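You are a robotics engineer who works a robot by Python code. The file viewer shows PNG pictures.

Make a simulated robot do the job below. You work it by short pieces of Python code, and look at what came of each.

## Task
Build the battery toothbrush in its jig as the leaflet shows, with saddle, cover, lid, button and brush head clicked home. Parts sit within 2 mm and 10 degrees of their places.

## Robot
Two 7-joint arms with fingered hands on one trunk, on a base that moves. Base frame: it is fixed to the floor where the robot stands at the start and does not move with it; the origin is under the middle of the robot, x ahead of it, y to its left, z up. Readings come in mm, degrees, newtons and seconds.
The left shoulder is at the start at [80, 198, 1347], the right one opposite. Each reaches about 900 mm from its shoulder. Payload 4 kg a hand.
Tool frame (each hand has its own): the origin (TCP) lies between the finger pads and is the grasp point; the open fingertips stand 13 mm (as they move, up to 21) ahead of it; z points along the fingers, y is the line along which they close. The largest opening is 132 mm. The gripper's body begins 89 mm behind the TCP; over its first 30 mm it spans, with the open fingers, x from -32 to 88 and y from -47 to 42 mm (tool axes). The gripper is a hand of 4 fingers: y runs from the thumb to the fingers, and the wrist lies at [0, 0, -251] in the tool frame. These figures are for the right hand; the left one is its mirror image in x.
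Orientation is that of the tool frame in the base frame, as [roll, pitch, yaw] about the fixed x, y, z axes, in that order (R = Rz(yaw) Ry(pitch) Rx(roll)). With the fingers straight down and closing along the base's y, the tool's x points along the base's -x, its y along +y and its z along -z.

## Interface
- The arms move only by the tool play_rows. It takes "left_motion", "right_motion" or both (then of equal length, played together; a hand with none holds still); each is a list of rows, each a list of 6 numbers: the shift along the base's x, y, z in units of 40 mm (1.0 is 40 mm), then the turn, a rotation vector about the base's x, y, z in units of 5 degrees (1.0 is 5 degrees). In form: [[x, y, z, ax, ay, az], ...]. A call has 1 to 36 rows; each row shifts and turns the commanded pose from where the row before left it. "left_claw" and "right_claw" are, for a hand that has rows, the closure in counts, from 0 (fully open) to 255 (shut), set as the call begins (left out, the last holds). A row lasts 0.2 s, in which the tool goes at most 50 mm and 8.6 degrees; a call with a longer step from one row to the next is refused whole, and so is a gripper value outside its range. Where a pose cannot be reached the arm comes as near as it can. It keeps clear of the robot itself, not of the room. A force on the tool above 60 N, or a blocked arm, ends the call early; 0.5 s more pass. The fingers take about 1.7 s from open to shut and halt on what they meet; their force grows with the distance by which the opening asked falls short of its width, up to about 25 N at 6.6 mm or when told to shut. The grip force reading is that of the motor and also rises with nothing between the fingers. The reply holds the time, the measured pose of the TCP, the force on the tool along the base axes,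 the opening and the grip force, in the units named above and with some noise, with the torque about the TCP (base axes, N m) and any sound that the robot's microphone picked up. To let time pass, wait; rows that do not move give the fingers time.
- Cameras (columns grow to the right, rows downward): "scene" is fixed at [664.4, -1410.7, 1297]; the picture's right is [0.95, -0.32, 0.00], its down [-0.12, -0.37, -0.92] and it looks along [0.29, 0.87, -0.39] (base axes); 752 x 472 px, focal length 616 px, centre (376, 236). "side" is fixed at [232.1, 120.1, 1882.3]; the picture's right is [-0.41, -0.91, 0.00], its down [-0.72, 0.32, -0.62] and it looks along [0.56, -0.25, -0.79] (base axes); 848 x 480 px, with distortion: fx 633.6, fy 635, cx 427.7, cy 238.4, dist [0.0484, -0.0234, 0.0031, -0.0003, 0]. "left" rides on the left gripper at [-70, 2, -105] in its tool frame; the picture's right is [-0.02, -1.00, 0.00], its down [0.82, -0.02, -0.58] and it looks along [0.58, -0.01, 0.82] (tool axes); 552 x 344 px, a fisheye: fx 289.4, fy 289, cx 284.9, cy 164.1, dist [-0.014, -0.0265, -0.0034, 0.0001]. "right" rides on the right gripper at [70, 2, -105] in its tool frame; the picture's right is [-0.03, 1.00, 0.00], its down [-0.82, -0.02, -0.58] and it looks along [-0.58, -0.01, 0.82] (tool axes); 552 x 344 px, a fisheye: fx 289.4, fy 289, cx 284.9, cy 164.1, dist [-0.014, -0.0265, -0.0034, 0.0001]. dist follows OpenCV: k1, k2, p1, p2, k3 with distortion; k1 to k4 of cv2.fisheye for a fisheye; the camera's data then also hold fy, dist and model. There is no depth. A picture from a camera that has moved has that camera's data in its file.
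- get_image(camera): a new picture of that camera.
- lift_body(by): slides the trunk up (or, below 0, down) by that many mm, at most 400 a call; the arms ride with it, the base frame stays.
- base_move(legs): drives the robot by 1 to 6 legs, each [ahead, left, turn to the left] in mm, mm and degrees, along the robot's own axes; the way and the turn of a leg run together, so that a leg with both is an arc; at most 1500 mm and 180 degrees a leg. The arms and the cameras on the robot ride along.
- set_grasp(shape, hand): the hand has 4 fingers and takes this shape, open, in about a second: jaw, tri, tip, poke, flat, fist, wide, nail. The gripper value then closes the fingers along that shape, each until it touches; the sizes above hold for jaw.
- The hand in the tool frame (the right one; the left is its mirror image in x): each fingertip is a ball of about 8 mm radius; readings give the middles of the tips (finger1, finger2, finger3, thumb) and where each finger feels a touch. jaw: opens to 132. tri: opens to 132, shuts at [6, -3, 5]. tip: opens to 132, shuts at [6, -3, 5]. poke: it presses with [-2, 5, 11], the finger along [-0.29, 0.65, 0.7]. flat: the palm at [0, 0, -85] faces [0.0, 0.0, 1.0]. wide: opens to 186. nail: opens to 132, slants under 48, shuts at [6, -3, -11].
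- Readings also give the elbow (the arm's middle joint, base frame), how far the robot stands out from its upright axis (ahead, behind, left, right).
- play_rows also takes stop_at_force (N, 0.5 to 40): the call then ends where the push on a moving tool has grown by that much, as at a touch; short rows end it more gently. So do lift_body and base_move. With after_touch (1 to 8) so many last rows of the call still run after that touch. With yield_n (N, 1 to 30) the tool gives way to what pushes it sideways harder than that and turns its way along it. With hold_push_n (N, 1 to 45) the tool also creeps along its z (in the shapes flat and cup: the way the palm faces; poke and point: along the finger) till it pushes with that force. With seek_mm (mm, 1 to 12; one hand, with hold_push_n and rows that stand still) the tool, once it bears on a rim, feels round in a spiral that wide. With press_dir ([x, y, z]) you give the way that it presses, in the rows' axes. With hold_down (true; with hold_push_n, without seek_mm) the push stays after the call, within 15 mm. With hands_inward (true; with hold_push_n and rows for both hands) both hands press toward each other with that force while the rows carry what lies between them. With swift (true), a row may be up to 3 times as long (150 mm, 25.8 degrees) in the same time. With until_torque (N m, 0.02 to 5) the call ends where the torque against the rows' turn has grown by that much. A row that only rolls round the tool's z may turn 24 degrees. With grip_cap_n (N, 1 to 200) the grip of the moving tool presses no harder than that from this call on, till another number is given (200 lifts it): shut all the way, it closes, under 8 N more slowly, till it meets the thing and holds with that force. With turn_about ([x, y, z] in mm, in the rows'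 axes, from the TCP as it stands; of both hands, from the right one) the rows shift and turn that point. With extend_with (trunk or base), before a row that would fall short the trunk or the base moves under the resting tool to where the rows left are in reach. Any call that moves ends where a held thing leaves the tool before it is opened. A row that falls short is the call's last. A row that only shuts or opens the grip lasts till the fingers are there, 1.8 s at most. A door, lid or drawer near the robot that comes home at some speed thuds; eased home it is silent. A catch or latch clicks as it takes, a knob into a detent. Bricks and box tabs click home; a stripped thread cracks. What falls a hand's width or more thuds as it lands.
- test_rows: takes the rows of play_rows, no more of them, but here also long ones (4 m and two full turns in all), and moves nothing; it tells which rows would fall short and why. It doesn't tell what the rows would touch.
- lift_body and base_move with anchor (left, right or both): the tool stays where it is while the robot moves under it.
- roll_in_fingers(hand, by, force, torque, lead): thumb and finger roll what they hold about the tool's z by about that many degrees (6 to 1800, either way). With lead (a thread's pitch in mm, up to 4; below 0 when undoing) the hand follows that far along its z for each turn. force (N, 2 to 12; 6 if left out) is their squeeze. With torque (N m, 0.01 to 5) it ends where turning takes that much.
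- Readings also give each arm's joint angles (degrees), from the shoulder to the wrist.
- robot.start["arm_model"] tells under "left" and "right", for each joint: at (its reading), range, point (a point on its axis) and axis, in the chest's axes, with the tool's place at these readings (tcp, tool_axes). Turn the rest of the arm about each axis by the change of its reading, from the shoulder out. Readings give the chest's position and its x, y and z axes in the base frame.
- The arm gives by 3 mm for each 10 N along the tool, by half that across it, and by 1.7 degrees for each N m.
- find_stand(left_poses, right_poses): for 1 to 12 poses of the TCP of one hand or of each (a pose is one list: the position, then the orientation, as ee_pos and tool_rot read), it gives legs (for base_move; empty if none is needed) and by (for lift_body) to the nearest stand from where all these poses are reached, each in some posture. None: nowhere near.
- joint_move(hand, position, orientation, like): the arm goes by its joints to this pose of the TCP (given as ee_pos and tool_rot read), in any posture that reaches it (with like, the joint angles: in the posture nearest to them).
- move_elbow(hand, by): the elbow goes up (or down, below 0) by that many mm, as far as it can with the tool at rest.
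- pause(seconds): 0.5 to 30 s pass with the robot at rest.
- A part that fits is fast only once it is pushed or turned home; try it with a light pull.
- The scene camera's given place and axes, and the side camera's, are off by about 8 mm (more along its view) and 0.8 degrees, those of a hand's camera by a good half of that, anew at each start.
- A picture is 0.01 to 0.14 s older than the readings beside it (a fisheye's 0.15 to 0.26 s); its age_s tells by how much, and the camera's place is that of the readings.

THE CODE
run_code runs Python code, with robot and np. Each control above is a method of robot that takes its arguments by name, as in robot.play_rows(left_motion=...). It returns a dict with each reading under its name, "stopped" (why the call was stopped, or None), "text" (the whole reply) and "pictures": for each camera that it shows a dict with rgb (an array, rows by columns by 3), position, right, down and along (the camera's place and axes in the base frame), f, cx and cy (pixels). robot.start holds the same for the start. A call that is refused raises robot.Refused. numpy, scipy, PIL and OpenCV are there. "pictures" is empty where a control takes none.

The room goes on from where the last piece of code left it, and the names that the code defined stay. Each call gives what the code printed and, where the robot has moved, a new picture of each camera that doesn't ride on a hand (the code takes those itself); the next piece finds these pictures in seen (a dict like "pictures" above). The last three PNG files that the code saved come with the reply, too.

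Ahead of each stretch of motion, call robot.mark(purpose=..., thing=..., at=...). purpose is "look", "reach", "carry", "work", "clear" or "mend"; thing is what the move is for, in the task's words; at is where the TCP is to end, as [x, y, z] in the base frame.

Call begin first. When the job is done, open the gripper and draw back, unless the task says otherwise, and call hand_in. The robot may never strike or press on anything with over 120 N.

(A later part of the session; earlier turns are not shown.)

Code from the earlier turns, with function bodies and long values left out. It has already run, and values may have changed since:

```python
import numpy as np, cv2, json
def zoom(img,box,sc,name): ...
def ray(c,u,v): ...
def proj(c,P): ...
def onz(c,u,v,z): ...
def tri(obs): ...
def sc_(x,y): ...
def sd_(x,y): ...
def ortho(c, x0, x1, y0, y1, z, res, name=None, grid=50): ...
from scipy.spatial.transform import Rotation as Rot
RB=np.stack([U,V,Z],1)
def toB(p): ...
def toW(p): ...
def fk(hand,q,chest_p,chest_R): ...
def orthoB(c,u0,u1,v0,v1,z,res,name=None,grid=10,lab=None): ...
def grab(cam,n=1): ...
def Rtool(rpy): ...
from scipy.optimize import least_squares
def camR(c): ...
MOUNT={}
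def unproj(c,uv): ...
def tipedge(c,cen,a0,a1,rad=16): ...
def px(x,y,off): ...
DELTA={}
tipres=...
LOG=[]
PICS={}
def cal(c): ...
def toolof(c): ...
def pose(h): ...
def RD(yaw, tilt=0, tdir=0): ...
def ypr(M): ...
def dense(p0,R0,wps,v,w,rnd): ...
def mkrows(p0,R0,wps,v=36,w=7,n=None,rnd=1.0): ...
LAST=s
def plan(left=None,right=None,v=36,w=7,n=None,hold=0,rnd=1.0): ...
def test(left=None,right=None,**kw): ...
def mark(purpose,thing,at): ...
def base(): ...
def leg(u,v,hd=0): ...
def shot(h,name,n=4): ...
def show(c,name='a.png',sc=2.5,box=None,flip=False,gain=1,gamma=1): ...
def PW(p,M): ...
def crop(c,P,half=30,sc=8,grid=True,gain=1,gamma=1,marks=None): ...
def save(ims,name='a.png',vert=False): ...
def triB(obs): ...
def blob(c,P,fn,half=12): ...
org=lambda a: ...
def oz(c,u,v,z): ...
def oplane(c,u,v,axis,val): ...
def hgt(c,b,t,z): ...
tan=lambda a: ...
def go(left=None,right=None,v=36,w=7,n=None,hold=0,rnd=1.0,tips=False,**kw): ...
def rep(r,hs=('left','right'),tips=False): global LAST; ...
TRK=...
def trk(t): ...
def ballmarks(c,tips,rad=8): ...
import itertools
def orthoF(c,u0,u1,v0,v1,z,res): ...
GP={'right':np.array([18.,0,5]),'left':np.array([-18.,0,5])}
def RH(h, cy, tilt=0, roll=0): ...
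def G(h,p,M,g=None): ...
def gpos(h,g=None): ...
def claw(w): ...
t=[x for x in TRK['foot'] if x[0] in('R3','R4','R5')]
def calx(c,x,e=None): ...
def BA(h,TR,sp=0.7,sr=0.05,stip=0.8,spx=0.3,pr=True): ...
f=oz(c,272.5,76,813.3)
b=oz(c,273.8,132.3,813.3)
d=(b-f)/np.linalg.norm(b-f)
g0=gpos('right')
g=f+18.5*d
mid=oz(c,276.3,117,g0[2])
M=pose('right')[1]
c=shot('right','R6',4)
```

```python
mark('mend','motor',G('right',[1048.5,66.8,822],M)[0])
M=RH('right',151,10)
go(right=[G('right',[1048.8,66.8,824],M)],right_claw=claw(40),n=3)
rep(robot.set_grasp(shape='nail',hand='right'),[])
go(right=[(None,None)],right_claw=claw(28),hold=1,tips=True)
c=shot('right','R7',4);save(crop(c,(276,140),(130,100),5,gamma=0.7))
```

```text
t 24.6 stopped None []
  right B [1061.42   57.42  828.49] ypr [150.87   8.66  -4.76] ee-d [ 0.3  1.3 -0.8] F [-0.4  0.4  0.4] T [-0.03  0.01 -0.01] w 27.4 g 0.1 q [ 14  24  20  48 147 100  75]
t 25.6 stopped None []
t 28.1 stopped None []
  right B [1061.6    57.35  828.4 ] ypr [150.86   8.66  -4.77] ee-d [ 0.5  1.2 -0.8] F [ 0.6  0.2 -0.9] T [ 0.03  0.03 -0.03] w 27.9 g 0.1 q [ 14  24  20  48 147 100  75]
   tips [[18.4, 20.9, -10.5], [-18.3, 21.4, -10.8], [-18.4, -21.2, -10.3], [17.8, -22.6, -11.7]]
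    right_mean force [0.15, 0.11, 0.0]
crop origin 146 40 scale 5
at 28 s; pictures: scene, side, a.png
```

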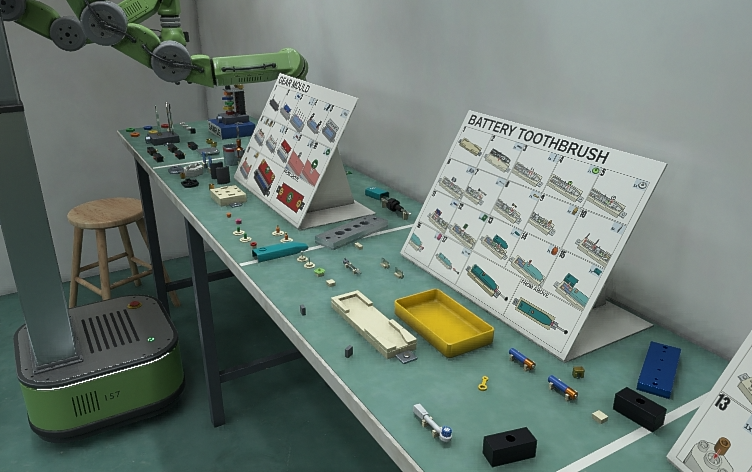

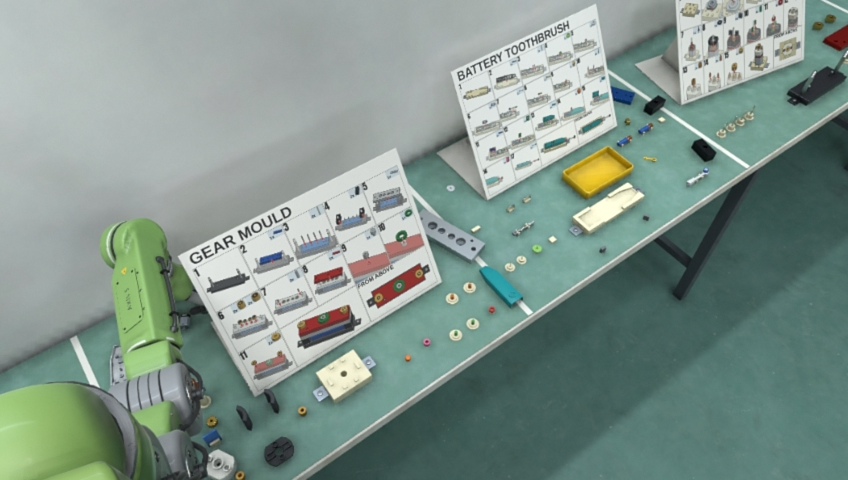

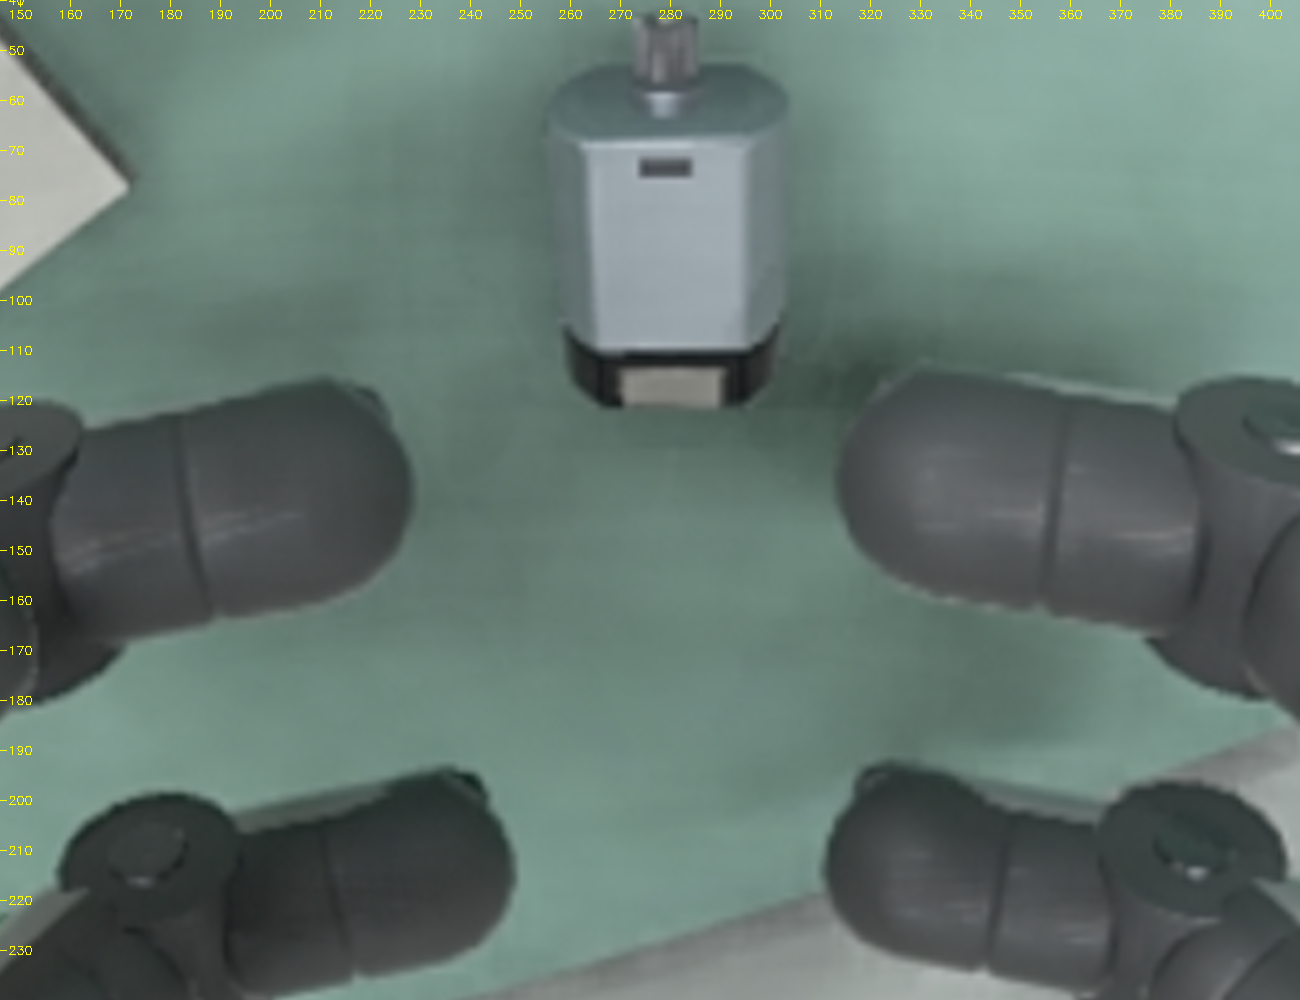

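```python
EST={}
def meas(h,r):
    p,M=toolof(grab(h,1));p=(p+np.array(r[h+'_ee_pos']))/2
    M=Rot.from_matrix([M,Rtool(r[h+'_tool_rot'])]).mean().as_matrix()
    return toB(p),RB.T@M
def force(h,r=None):
    r=r or LAST;return toB(r.get(h+'_mean force',r[h+'_ft_force']))
def give(h,M,r=None):
    F=force(h,r)
    if np.linalg.norm(F)<1.5: return np.zeros(3)
    z=M[:,2];return 0.15*F+0.15*z*(z@F)
def reinit(h,r=None):
    r=r or LAST;p,M=meas(h,r);EST[h]=dict(p=p-give(h,M,r),M=M,var=0.4,rv=0.01)
def pose(h): return EST[h]['p'].copy(),EST[h]['M'].copy()
def actual(h):
    p,M=pose(h);return p+give(h,M),M
def advance(h,rows,r,reset=False):
    e=EST[h];rows=np.array(rows);d=toB(rows[:,:3].sum(0)*40);ang=0
    for w in rows[:,3:]:
        e['M']=Rot.from_rotvec(np.radians(toB(w*5))).as_matrix()@e['M'];ang+=np.linalg.norm(w)*5
    e['p']=e['p']+d;dist=np.linalg.norm(rows[:,:3],axis=1).sum()*40
    p,M=meas(h,r);inn=p-give(h,M,r)-e['p'];rinn=Rot.from_matrix(M@e['M'].T).as_rotvec()
    if reset or r['stopped'] or np.abs(inn).max()>3.5 or np.degrees(np.linalg.norm(rinn))>1.5:
        reinit(h,r);return inn,True
    if dist>0.3 or ang>0.3:
        e['var']+=0.08**2+(0.003*dist)**2+(0.008*ang)**2;e['rv']+=(0.0005*dist)**2+(0.002*ang)**2+1e-4
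        if np.linalg.norm(force(h,r))<1.5:
            k=e['var']/(e['var']+0.36);e['p']=e['p']+k*inn;e['var']*=1-k
            k=e['rv']/(e['rv']+0.006);e['M']=Rot.from_rotvec(k*rinn).as_matrix()@e['M'];e['rv']*=1-k
    return inn,False
def rep(r,hs=('left','right'),tips=False,inn={}):
    global LAST;LAST=r;LOG.append({k:v for k,v in r.items() if k!='pictures'})
    known=('time','left_','right_','trunk travel','robot x','stands out','chest ','left joints allow','right joints allow')
    extra=[l for l in r['text'].split('\n') if not l.startswith(known)]
    print('t',r.get('time'),'stopped',r['stopped'],extra)
    for h in hs:
        p,M=actual(h)
        print(' ',h,'G',(p+M@GP[h]).round(2),'ypr',ypr(M).round(1),'inn',inn.get(h),'F',force(h).round(1),'T',toB(r[h+'_ft_torque']).round(2),'w',r[h+'_width'],'g',r[h+'_grip_force'],'q',np.round(r[h+'_joint angles']).astype(int),'touch',r.get(h+'_touch'))
        if tips: print('   tips',r[h+'_fingertips'])
        for k in r:
            if k.startswith(h) and k[len(h)+1:] not in('ee_pos','tool_rot','ft_force','ft_torque','width','grip_force','shape','fingertips','joint angles','elbow','mean force','touch') and 'joints allow' not in k: print('   ',k,r[k])
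    return r
def play(a,tips=False,**kw):
    r=robot.play_rows(**a,**kw);inn={}
    for k in a:
        i,rs=advance(k[:-7],a[k],r,reset=any(x in kw for x in('hold_push_n','yield_n')));inn[k[:-7]]=(i.round(1).tolist(),'reset') if rs else i.round(1).tolist()
    return rep(r,[k[:-7] for k in a],tips,inn)
def go(left=None,right=None,v=36,w=7,n=None,hold=0,rnd=1.0,tips=False,**kw):
    return play(plan(left,right,v,w,n,hold,rnd),tips,**kw)
def shot(h,name,n=4):
    c=grab(h,n);c['raw']=(c['position'].copy(),camR(c));p,M=actual(h);p0,R0=MOUNT[h]
    c['position']=toW(p+M@p0);Rc=RB@M@R0;c['right'],c['down'],c['along']=Rc[:,0],Rc[:,1],Rc[:,2];c['tool']=(p,M);c['tips']=LAST[h+'_fingertips']
    PICS[name]=c;return cal(c)
def drive(u,v,hd=0,legs=None):
    r=robot.base_move(legs=legs or [leg(u,v,hd)]);rep(r,[]);r=robot.pause(seconds=0.8)
    for h in('left','right'): reinit(h,r)
    rep(r);print('base',base())
DELTA['right']=np.array([2.11,-2.7,9.16,0.08,0.13,-0.4])
print(tipres('right',DELTA['right']).std())
reinit('left');reinit('right')
GP['right']=np.array([18,-0.8,-11.])
c=shot('right','R7',4);f=oz(c,279,67.6,813.3);b=oz(c,280.6,121.3,813.3);d=(b-f)/np.linalg.norm(b-f);yaw=np.degrees(np.arctan2(-d[1],-d[0]));print(f,b,np.linalg.norm(b-f),yaw)
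g=f+18*d;g[2]=810.5;M=RH('right',yaw,10);print(gpos('right'),g)
mark('reach','motor',G('right',g,M)[0])
go(right=[G('right',g+[0,0,12],M),G('right',g,M)],v=8,hold=3,tips=True)
c=shot('right','R8',4);save(crop(c,(276,130),(100,70),6,gamma=0.7))
```

```text
0.23954347272206608
[1031.84   75.94  813.3 ] [1053.7    63.65  813.3 ] 25.08013327423969 150.64033991657092
[1044.32   66.82  835.74] [1047.53   67.12  810.5 ]
t 30.0 stopped None []
  right G [1048.38   67.29  811.03] ypr [150.7   8.6  -4.8] inn [1.6, 0.4, 0.9] F [-0.4 -0.  -0.2] T [ 0.01 -0.02 -0.03] w 28.3 g 0.1 q [ 14  28  15  45 149  93  79] touch None
   tips [[18.4, 21.7, -10.7], [-18.3, 21.4, -10.8], [-18.4, -21.2, -10.3], [17.6, -22.3, -10.7]]
crop origin 176 60 scale 6
at 30 s; pictures: scene, side, a.png
```

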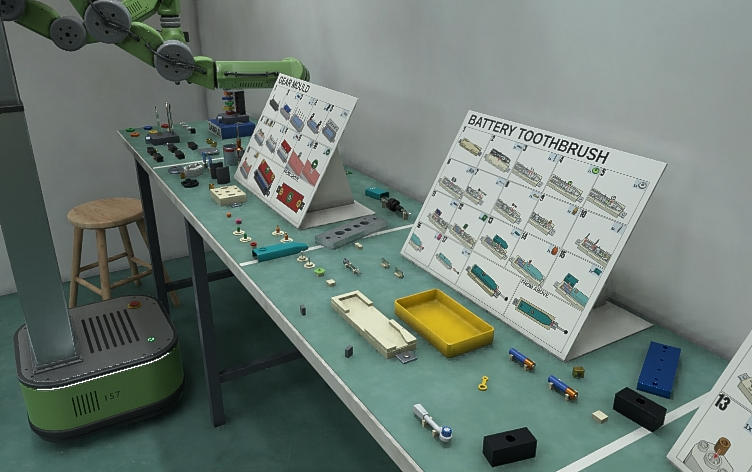

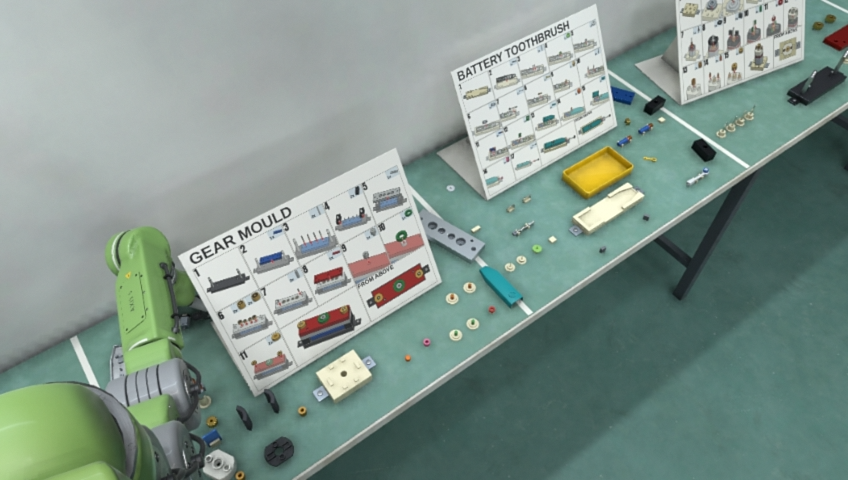

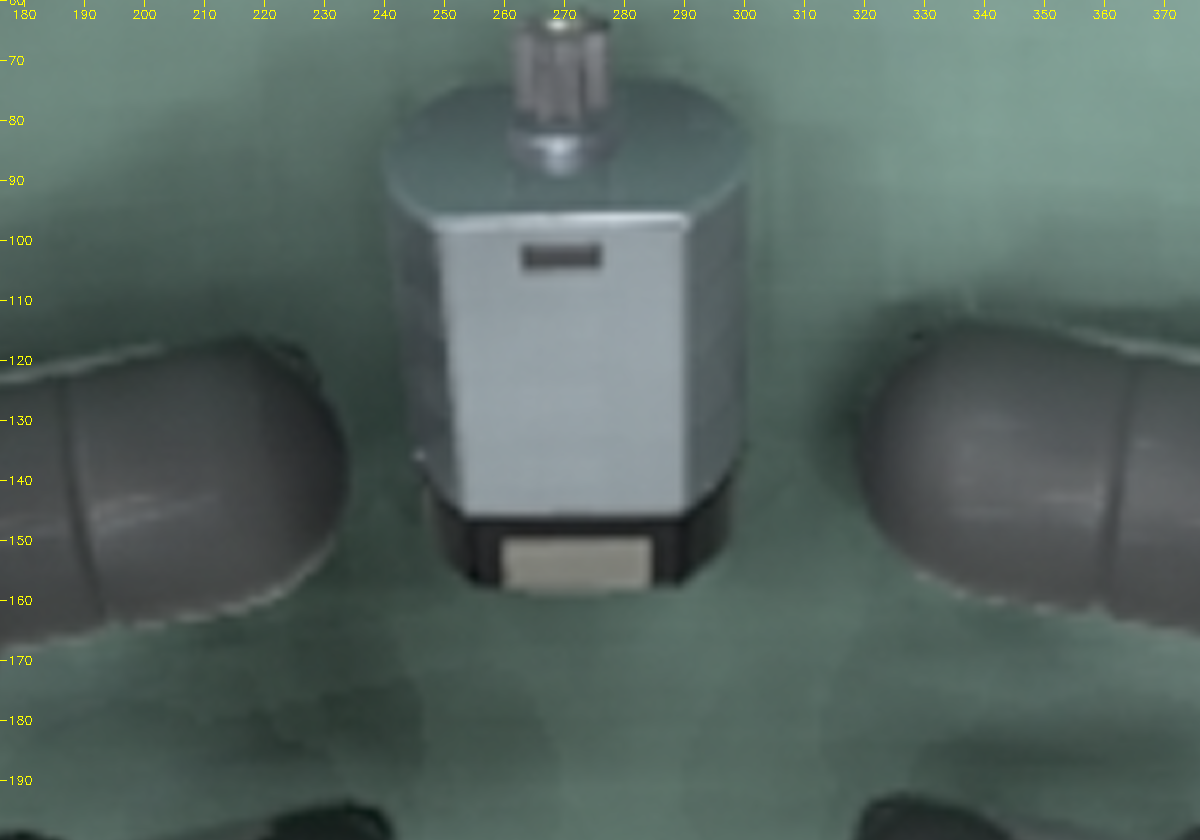

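```python
c=cal(PICS['R8']);p,M=pose('right')
def intool(c,u,v,zt):
    # pixel -> point in the tool frame at tool depth zt
    p,M=c['tool'];o,d=ray(c,u,v);o=M.T@(toB(o)-p);d=M.T@toB(d);return o+d*(zt-o[2])/d[2]
print('mid',intool(c,276.3,137,-11),'R5 mid',)
GP['right']=np.array([18,0.5,-11.])
f=oz(c,269.5,96,813.3);b=oz(c,272,158.5,813.3);d=(b-f)/np.linalg.norm(b-f);print(f,b,np.linalg.norm(b-f),np.degrees(np.arctan2(-d[1],-d[0])))
mid=oz(c,276.3,137,811);g=f+18*d;g[2]=810.2;print(mid,g)
dp=g-mid
go(right=[(p+dp,M)],n=2)
go(right=[(None,None)],right_claw=255,grip_cap_n=7,hold=3,tips=True)
r=rep(robot.pause(seconds=0.5),['right'],True)
c=shot('right','R9',4);save(crop(c,(276,130),(100,70),6,gamma=0.7))
```

```text
mid [ 18.28   0.05 -11.  ] R5 mid
[1032.44   75.7   813.3 ] [1054.53   62.79  813.3 ] 25.58854761878175 149.69805071601223
[1048.54   68.17  811.  ] [1047.98   66.62  810.2 ]
t 30.8 stopped None []
  right G [1048.57   66.81  810.37] ypr [150.8   8.6  -4.8] inn [0.3, -0.1, 0.4] F [-0.1  0.5  0.3] T [ 0.    0.   -0.03] w 28.3 g 0.1 q [ 14  28  15  45 150  93  78] touch None
t 32.7 stopped None []
  right G [1048.57   66.81  810.37] ypr [150.8   8.6  -4.8] inn [0.2, 0.0, 0.0] F [-0.1  0.   0.4] T [-0.   -0.01 -0.04] w 7.0 g 7.1 q [ 14  28  15  45 150  93  78] touch [[18.5, 10.6, -11.2], None, None, [18.4, -9.2, -10.5]]
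   tips [[17.6, 16.2, -10.9], [-17.8, 4.9, -10.5], [-17.8, -5.8, -10.4], [18.2, -15.5, -10.8]]
t 33.2 stopped None []
  right G [1048.57   66.81  810.37] ypr [150.8   8.6  -4.8] inn None F [-0.4  0.2  0.5] T [-0.01  0.    0.03] w 5.5 g 7.3 q [ 14  28  15  45 150  93  78] touch [[18.8, 10.2, -9.6], None, None, [18.6, -8.4, -9.4]]
   tips [[18.7, 15.0, -11.0], [-17.8, 4.9, -10.5], [-17.8, -5.8, -10.4], [18.0, -14.0, -10.5]]
crop origin 176 60 scale 6
at 33 s; pictures: scene, side, a.png
```

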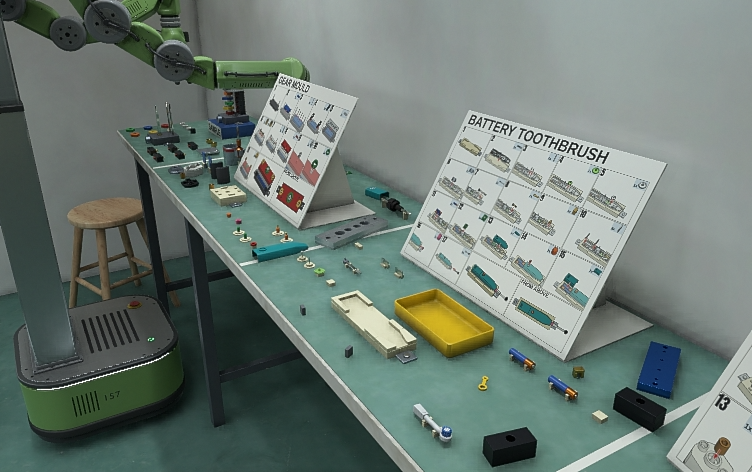

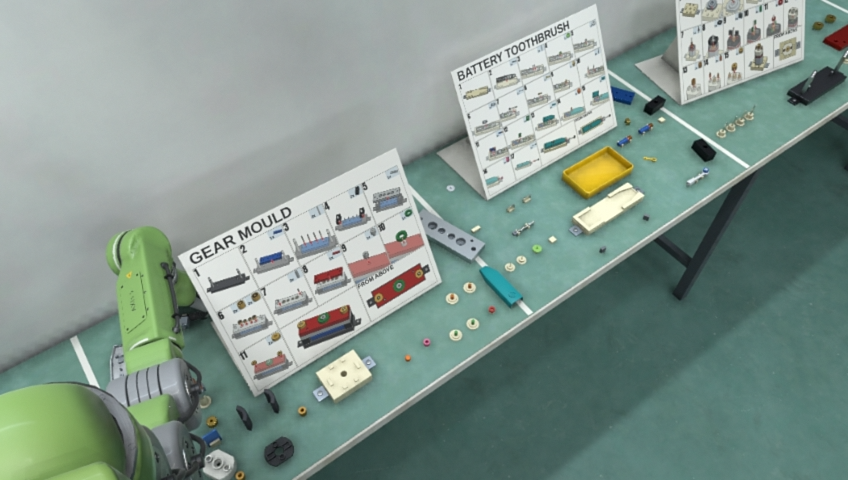

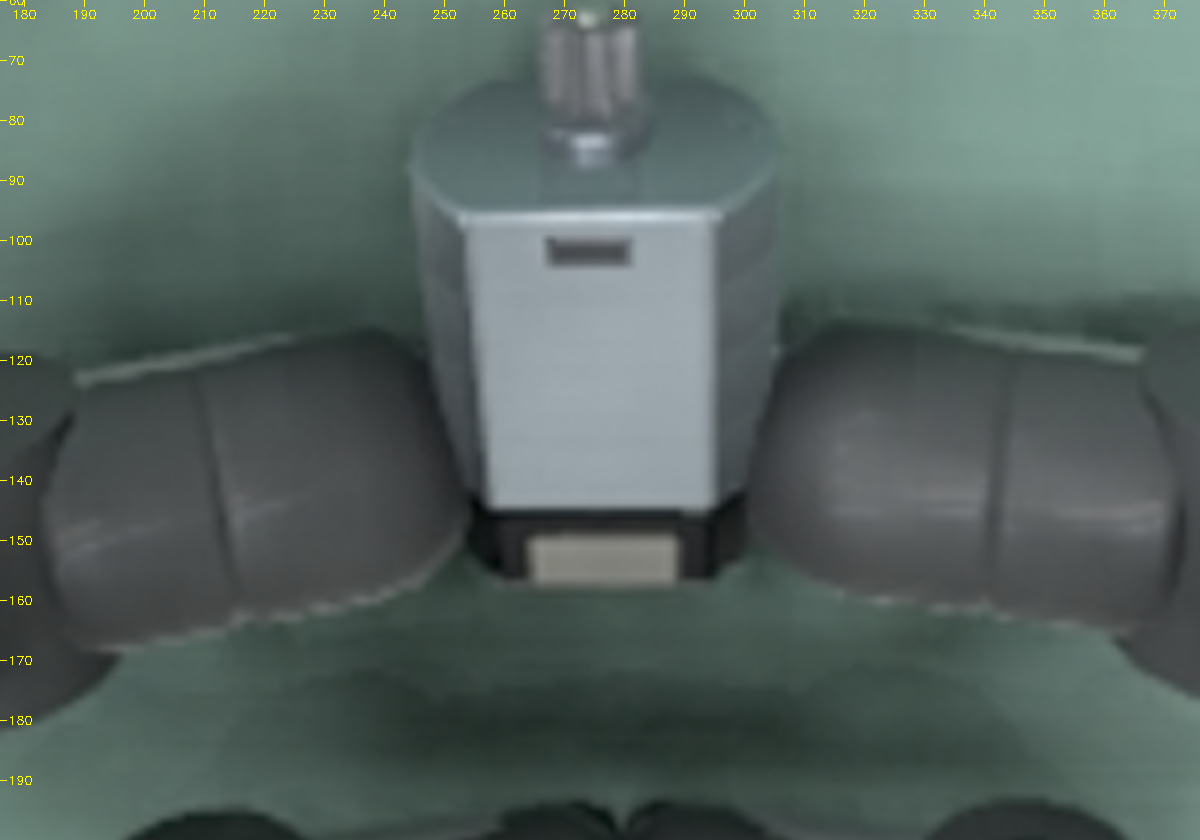

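```python
GP['right']=np.array([18,0,-11.])
mark('carry','motor',[780,196,985])
p,M=pose('right')
go(right=[(p+[0,0,25],M)],v=8,hold=1,tips=True)
c=shot('right','R10',3)
a=PICS['R9']['rgbf'][60:165,235:315,1];b=c['rgbf'][60:165,235:315,1]
print('in-hand shift',cv2.phaseCorrelate(a.astype(float),b.astype(float)))
ok=LAST['right_touch'][0] is not None and abs(cv2.phaseCorrelate(a.astype(float),b.astype(float))[0][1])<3
if ok:
    go(right=[(p+[-10,10,60],M),([1005,130,950],RH('right',170,10)),([900,180,985],RH('right',200,10)),([785,196,985],RH('right',240,10))],v=32,tips=True)
    c2=shot('right','R11',3);save([crop(c,(276,130),(60,70),5,gamma=0.7),crop(c2,(276,130),(60,70),5,gamma=0.7)])
else: save(crop(c,(276,130),(100,70),6,gamma=0.7))
```

```text
t 34.8 stopped None []
  right G [1048.28   66.43  835.33] ypr [150.7   8.6  -4.8] inn [-0.2, 0.1, -0.1] F [ 0.3  0.3 -0.1] T [ 0.01  0.03 -0.02] w 5.8 g 7.2 q [ 14  25  19  48 147  99  76] touch [[18.7, 10.1, -10.5], None, None, [18.1, -8.5, -9.4]]
   tips [[18.7, 15.0, -11.0], [-17.8, 4.9, -10.5], [-17.8, -5.8, -10.4], [17.8, -15.4, -11.1]]
in-hand shift ((0.015389050497041978, -0.300698995594324), 0.7828071071327063)
t 38.6 stopped None ["right hand out of reach, approached as far as the arm can: row 14 (row 14: the arm would meet the robot's body; short by 10.0 mm and 3.0 degrees)"]
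  right G [822.36 177.28 992.13] ypr [-137.4    7.5    6.9] inn ([51.8, -5.4, -0.5], 'reset') F [ 0.6 -0.6 -0.8] T [ 0.01  0.04 -0.01] w 5.8 g 6.2 q [  8 -45  79  86 126 150 -18] touch [[17.9, 9.4, -10.0], None, None, [17.5, -9.3, -9.1]]
   tips [[18.7, 15.0, -11.0], [-17.8, 4.9, -10.5], [-17.8, -5.8, -10.4], [17.8, -15.4, -11.1]]
    right hand out of reach, approached as far as the arm can row 14 (row 14: the arm would meet the robot's body; short by 10.0 mm and 3.0 degrees)
crop origin 216 60 scale 5
crop origin 216 60 scale 5
at 39 s; pictures: scene, side, a.png
```

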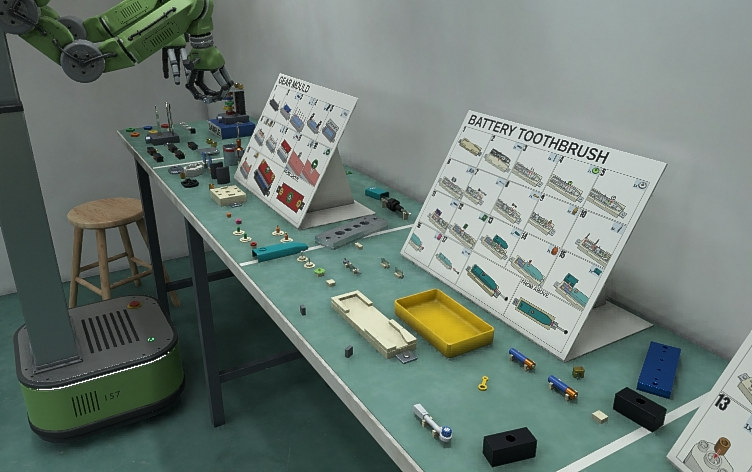

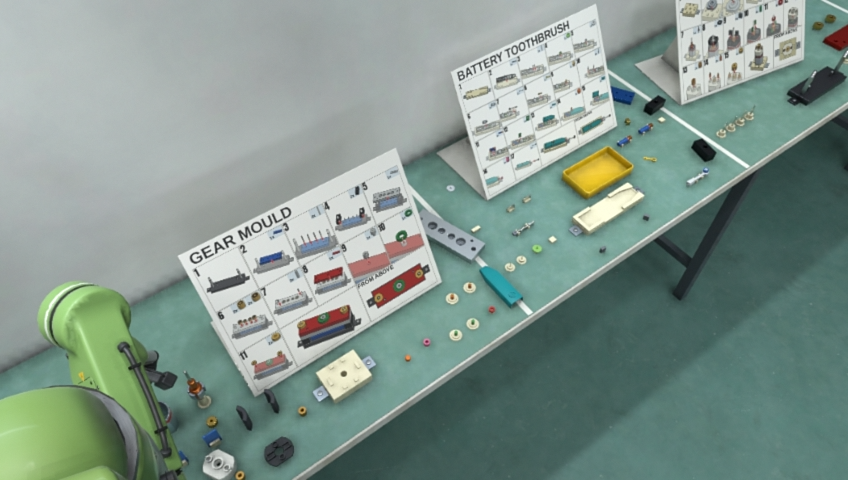

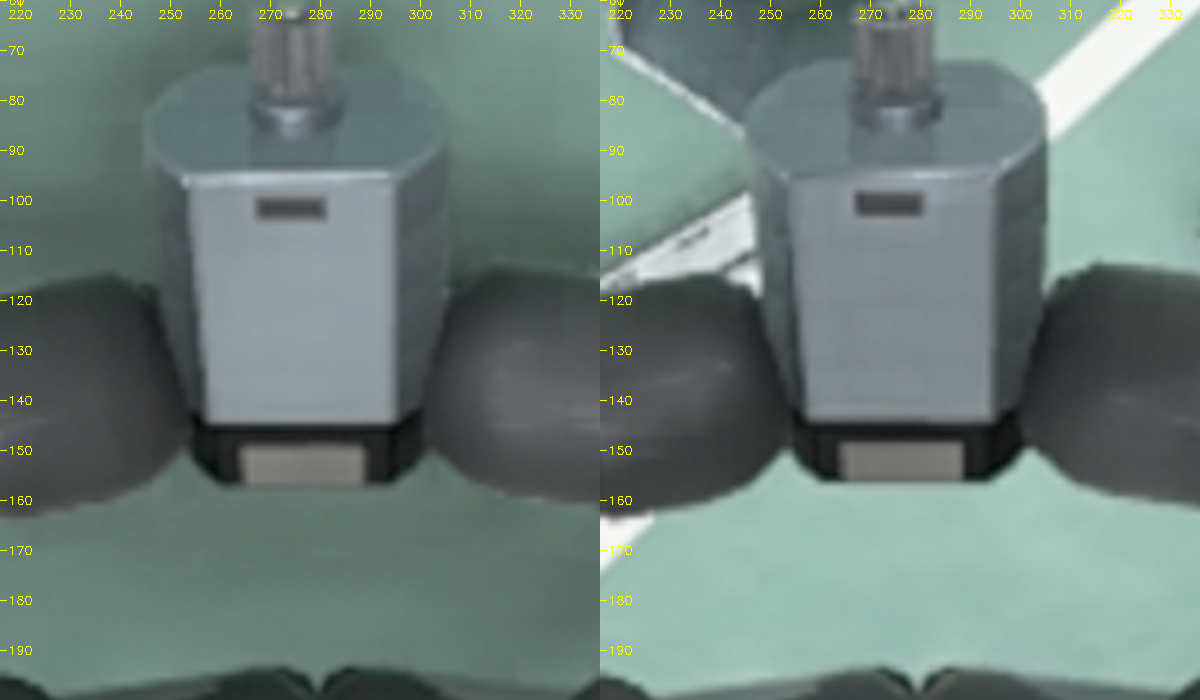

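```python
def slotpos():
    c=grab('right',2);g=c['rgbf'][85:115,260:290].mean(2);w=np.clip(np.median(g)*0.8-g,0,None);w[:int(np.argmin(g[:,10:20].mean(1))-4)]=0;w[int(np.argmin(g[:,10:20].mean(1))+5):]=0;Y,X=np.mgrid[:30,:30]
    t=c['rgbf'][135:165,268:284].mean((1,2));return round(260+(w*X).sum()/w.sum(),2),round(85+(w*Y).sum()/w.sum(),2),135+np.argmin(t[:18])
print(slotpos())
mark('reach','housing',[765,216,1007])
drive(388,105)
print(slotpos())
c=shot('left','L3');show(c,'a.png',2,flip=True);
```

```text
(np.float64(273.54), np.float64(100.88), np.int64(146))
t 40.9 stopped None ['the right upper arm leant on something, up to 24 N']
t 41.7 stopped None []
  left G [ 750.1   221.66 1002.67] ypr [-0.7  0.1  0. ] inn None F [-0.1  0.3  0.1] T [-0.01  0.    0.  ] w 131.8 g 0.0 q [-16 -47  95  70 105 165  30] touch None
  right G [ 768.43 -112.5   993.82] ypr [-138.     7.5    6.7] inn None F [-0.1  0.1 -0.2] T [ 0.02 -0.01 -0.01] w 5.8 g 6.9 q [  8 -45  79  86 126 150 -18] touch [[19.5, 9.6, -9.8], None, None, [17.7, -9.0, -8.8]]
base (array([ 386.91,  108.02, 1345.8 ]), np.float64(-0.006883581243382508))
(np.float64(273.54), np.float64(100.81), np.int64(146))
at 42 s; pictures: scene, side, a.png
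```

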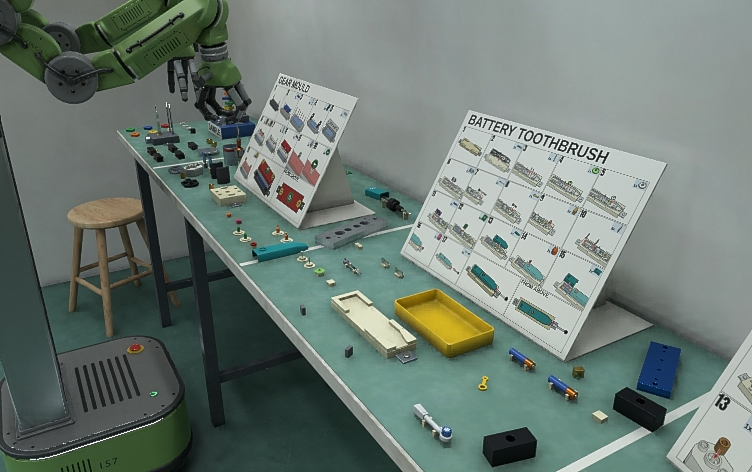

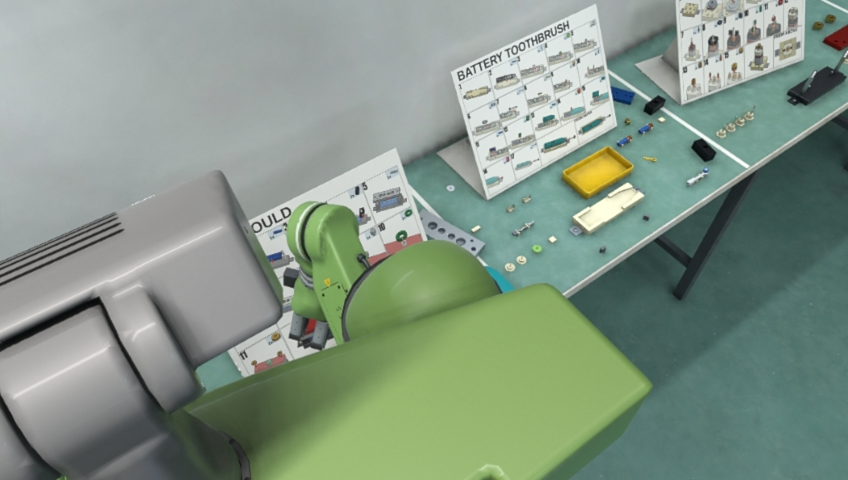

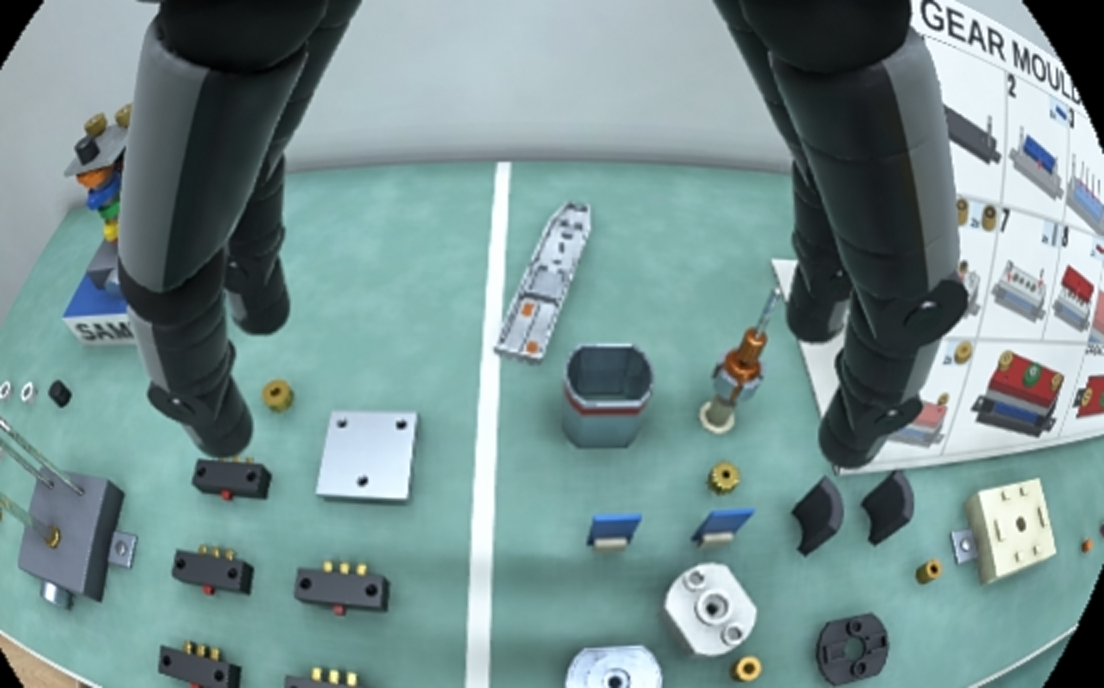

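```python
mark('reach','housing',[985,214,865])
lw=[([900,216,960],RH('left',172)),([983,215,868],RH('left',165))]
rw=[([795,-45,965],RH('right',235,10))]
t=test(left=lw,right=rw)
if 'every row' in t['text']:
    go(left=lw,right=rw,hold=3,left_claw=claw(75))
    c=shot('left','L4',6);show(c,'a.png',2.5,flip=True);print(slotpos())
```

```text
every row is in reach
left fingertips at the last pose, as now bent (base frame): [[894.0, 342.0, 863.0], [930.0, 340.0, 863.0], [938.0, 488.0, 863.0], [902.0, 490.0, 863.0]]
right fingertips at the last pose, as now bent (base frame): [[765.0, 109.0, 971.0], [787.0, 138.0, 977.0], [798.0, 133.0, 977.0], [792.0, 97.0, 971.0]]
t 44.8 stopped None []
  left G [964.19 218.58 862.52] ypr [-14.9   0.2   0. ] inn [-1.9, -1.4, -0.6] F [ 0.2 -0.1  0. ] T [ 0.01  0.05 -0.02] w 75.8 g 0.0 q [-10  19  38  40 140 118  46] touch None
  right G [784.21 -60.62 972.12] ypr [-124.9    5.7    8.3] inn [0.8, 0.9, -1.0] F [ 0.1  0.4 -0.2] T [-0.01 -0.01  0.  ] w 5.8 g 7.0 q [ -2 -40  74  84 130 147 -19] touch [[18.9, 10.1, -9.5], None, None, [18.5, -8.6, -8.9]]
(np.float64(273.88), np.float64(100.5), np.int64(147))
at 45 s; pictures: scene, side, a.png
```

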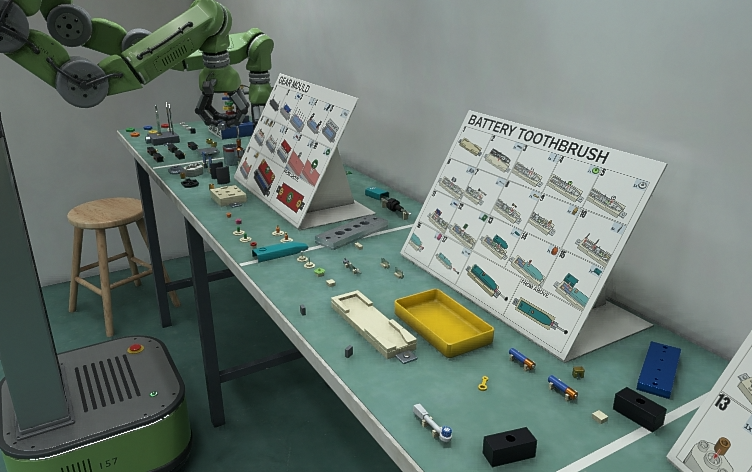

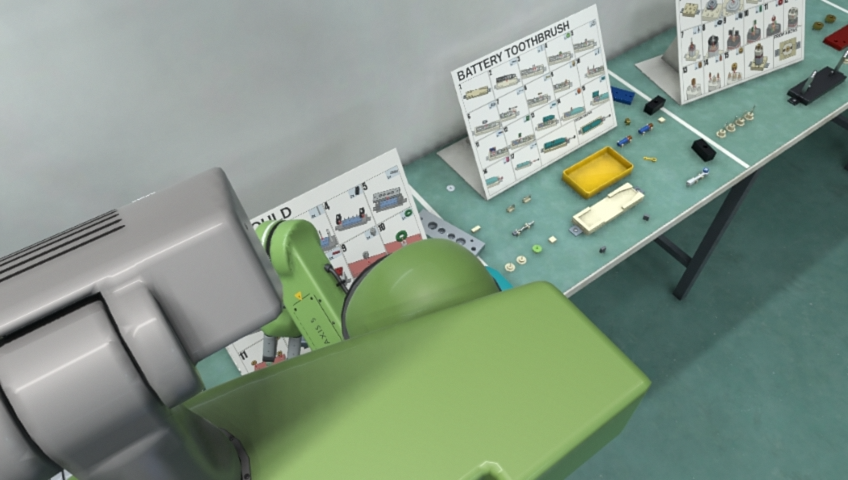

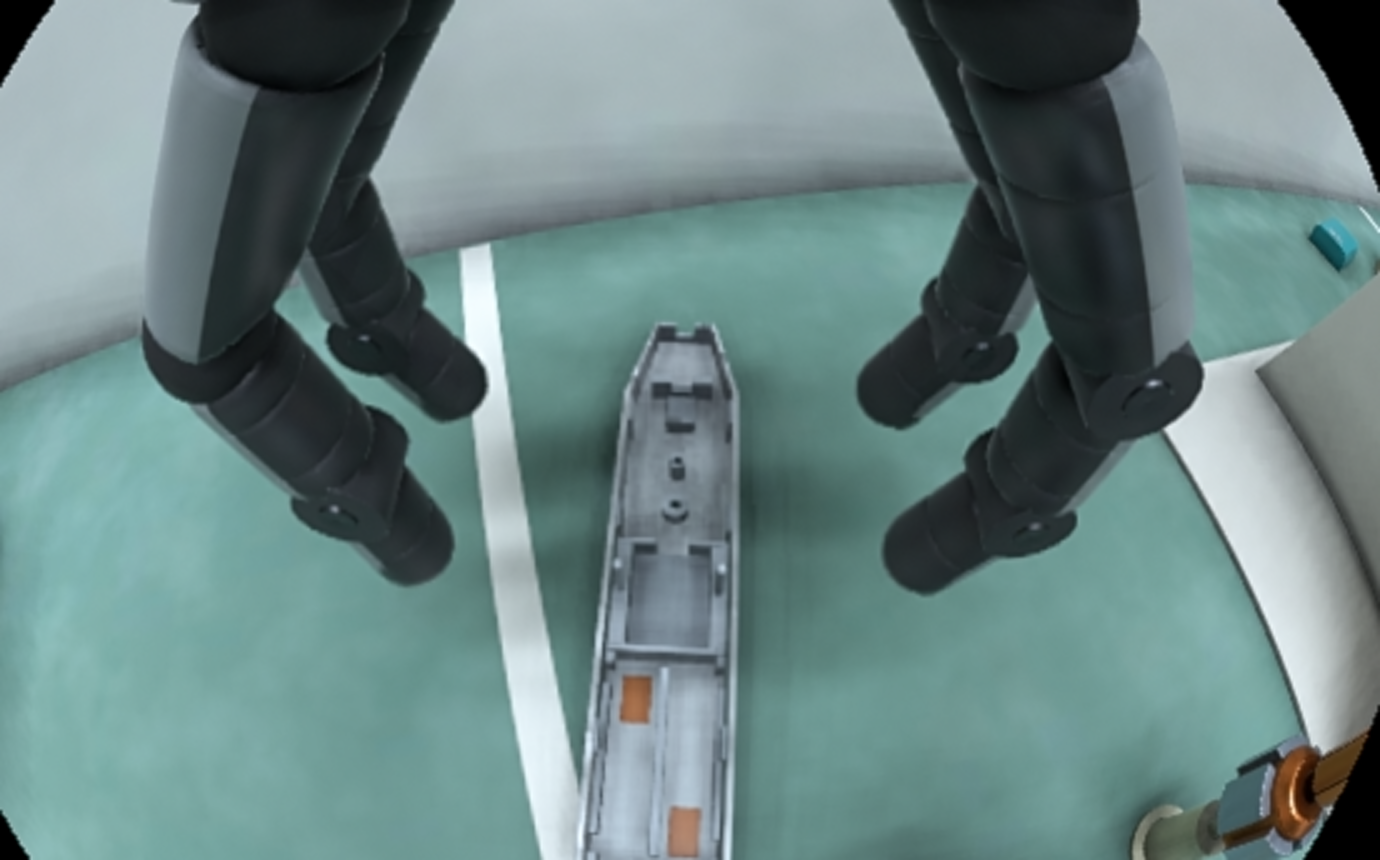

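```python
c=cal(PICS['L4'])
def orthoR(c,cen,ang,l,w,z,res,grid=10,gamma=1,gain=1):
    # local frame: a along ang (up in picture), b to its left
    a=np.array([np.cos(np.radians(ang)),np.sin(np.radians(ang))]);b=np.array([-a[1],a[0]])
    A,B=np.meshgrid(np.arange(l[1],l[0],-res),np.arange(w[1],w[0],-res),indexing='ij')
    P=np.stack([cen[0]+A*a[0]+B*b[0],cen[1]+A*a[1]+B*b[1],np.full(A.shape,z)],-1)
    uv=proj(c,toW(P.reshape(-1,3))).reshape(A.shape+(2,)).astype(np.float32)
    im=cv2.remap(c['rgbf'],uv[...,0],uv[...,1],cv2.INTER_CUBIC);im=(np.clip(im*gain/255,0,1)**gamma*255).astype(np.uint8)
    if grid:
        ov=im.copy();T=[]
        for x in np.arange(np.ceil(l[0]/grid)*grid,l[1],grid):
            r=int(round((l[1]-x)/res));cv2.line(ov,(0,r),(im.shape[1],r),(255,255,0),1);T.append((str(int(x)),(2,r-2)))
        for y in np.arange(np.ceil(w[0]/grid)*grid,w[1],grid):
            r=int(round((w[1]-y)/res));cv2.line(ov,(r,0),(r,im.shape[0]),(255,255,0),1);T.append((str(int(y)),(r+2,12)))
        im=cv2.addWeighted(ov,0.25,im,0.75,0)
        for t,p in T: cv2.putText(im,t,p,0,0.4,(255,0,0),1)
    return im
save([orthoR(c,(985,214.5),-15,(-75,100),(-25,25),z,0.16) for z in (801.5,809.3)]+[orthoR(cal(PICS['L3']),(985,214.5),-15,(-75,100),(-25,25),801.5,0.16),orthoR(cal(PICS['R3']),(985,214.5),-15,(-75,100),(-25,25),809.3,0.16)])
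```

```text
at 45 s; pictures: a.png
```

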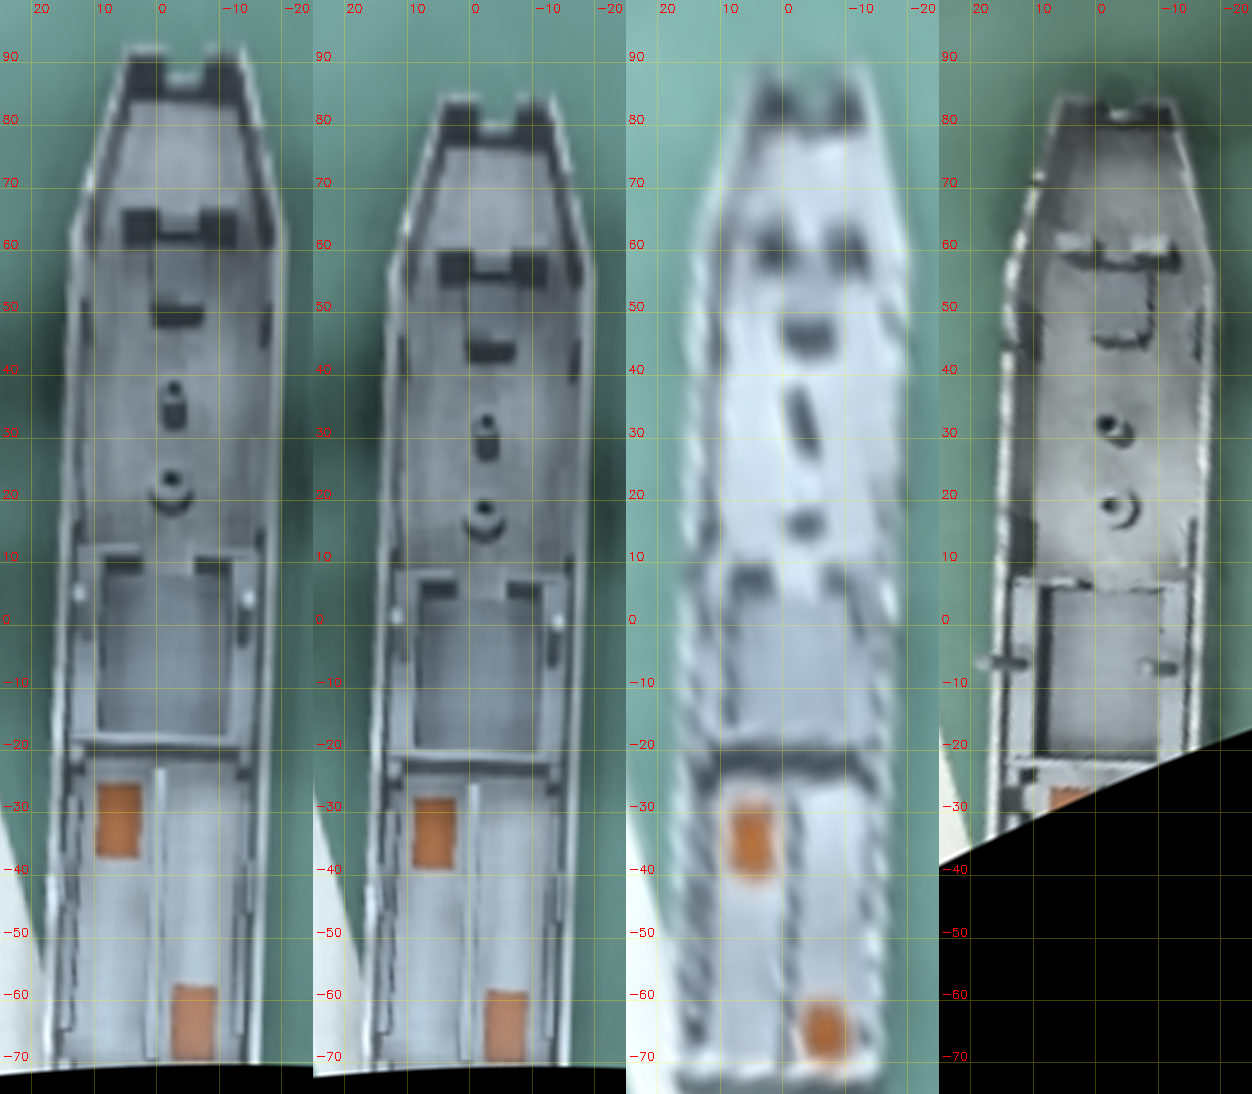

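```python
def loc(cen,ang,a,b,z):
    t=np.radians(ang);return np.array([cen[0]+a*np.cos(t)-b*np.sin(t),cen[1]+a*np.sin(t)+b*np.cos(t),z])
g=loc((985,214.5),-15,-4,-1.25,807.6);print(g)
rep(robot.set_grasp(shape='nail',hand='left'),[])
GP['left']=np.array([0,0,-11.]);M=RH('left',163.1)
mark('reach','housing',G('left',g,M)[0])
go(left=[G('left',g+[0,0,32],M)],left_claw=claw(42),hold=2,n=6,tips=True)
c=shot('left','L5',6);show(c,'a.png',2.5,flip=True);
```

```text
[980.81 214.33 807.6 ]
t 45.7 stopped None []
t 47.8 stopped None []
  left G [981.38 215.06 839.67] ypr [-16.9  -0.1   0. ] inn [1.3, 1.7, 0.1] F [-0.   0.1 -0.1] T [ 0.03 -0.03 -0.01] w 45.6 g 10.6 q [-10  21  31  38 144 110  47] touch None
   tips [[-18.3, 28.7, -11.1], [18.8, 28.2, -10.7], [16.9, -27.9, -11.0], [-17.7, -30.8, -9.1]]
at 48 s; pictures: scene, side, a.png
```

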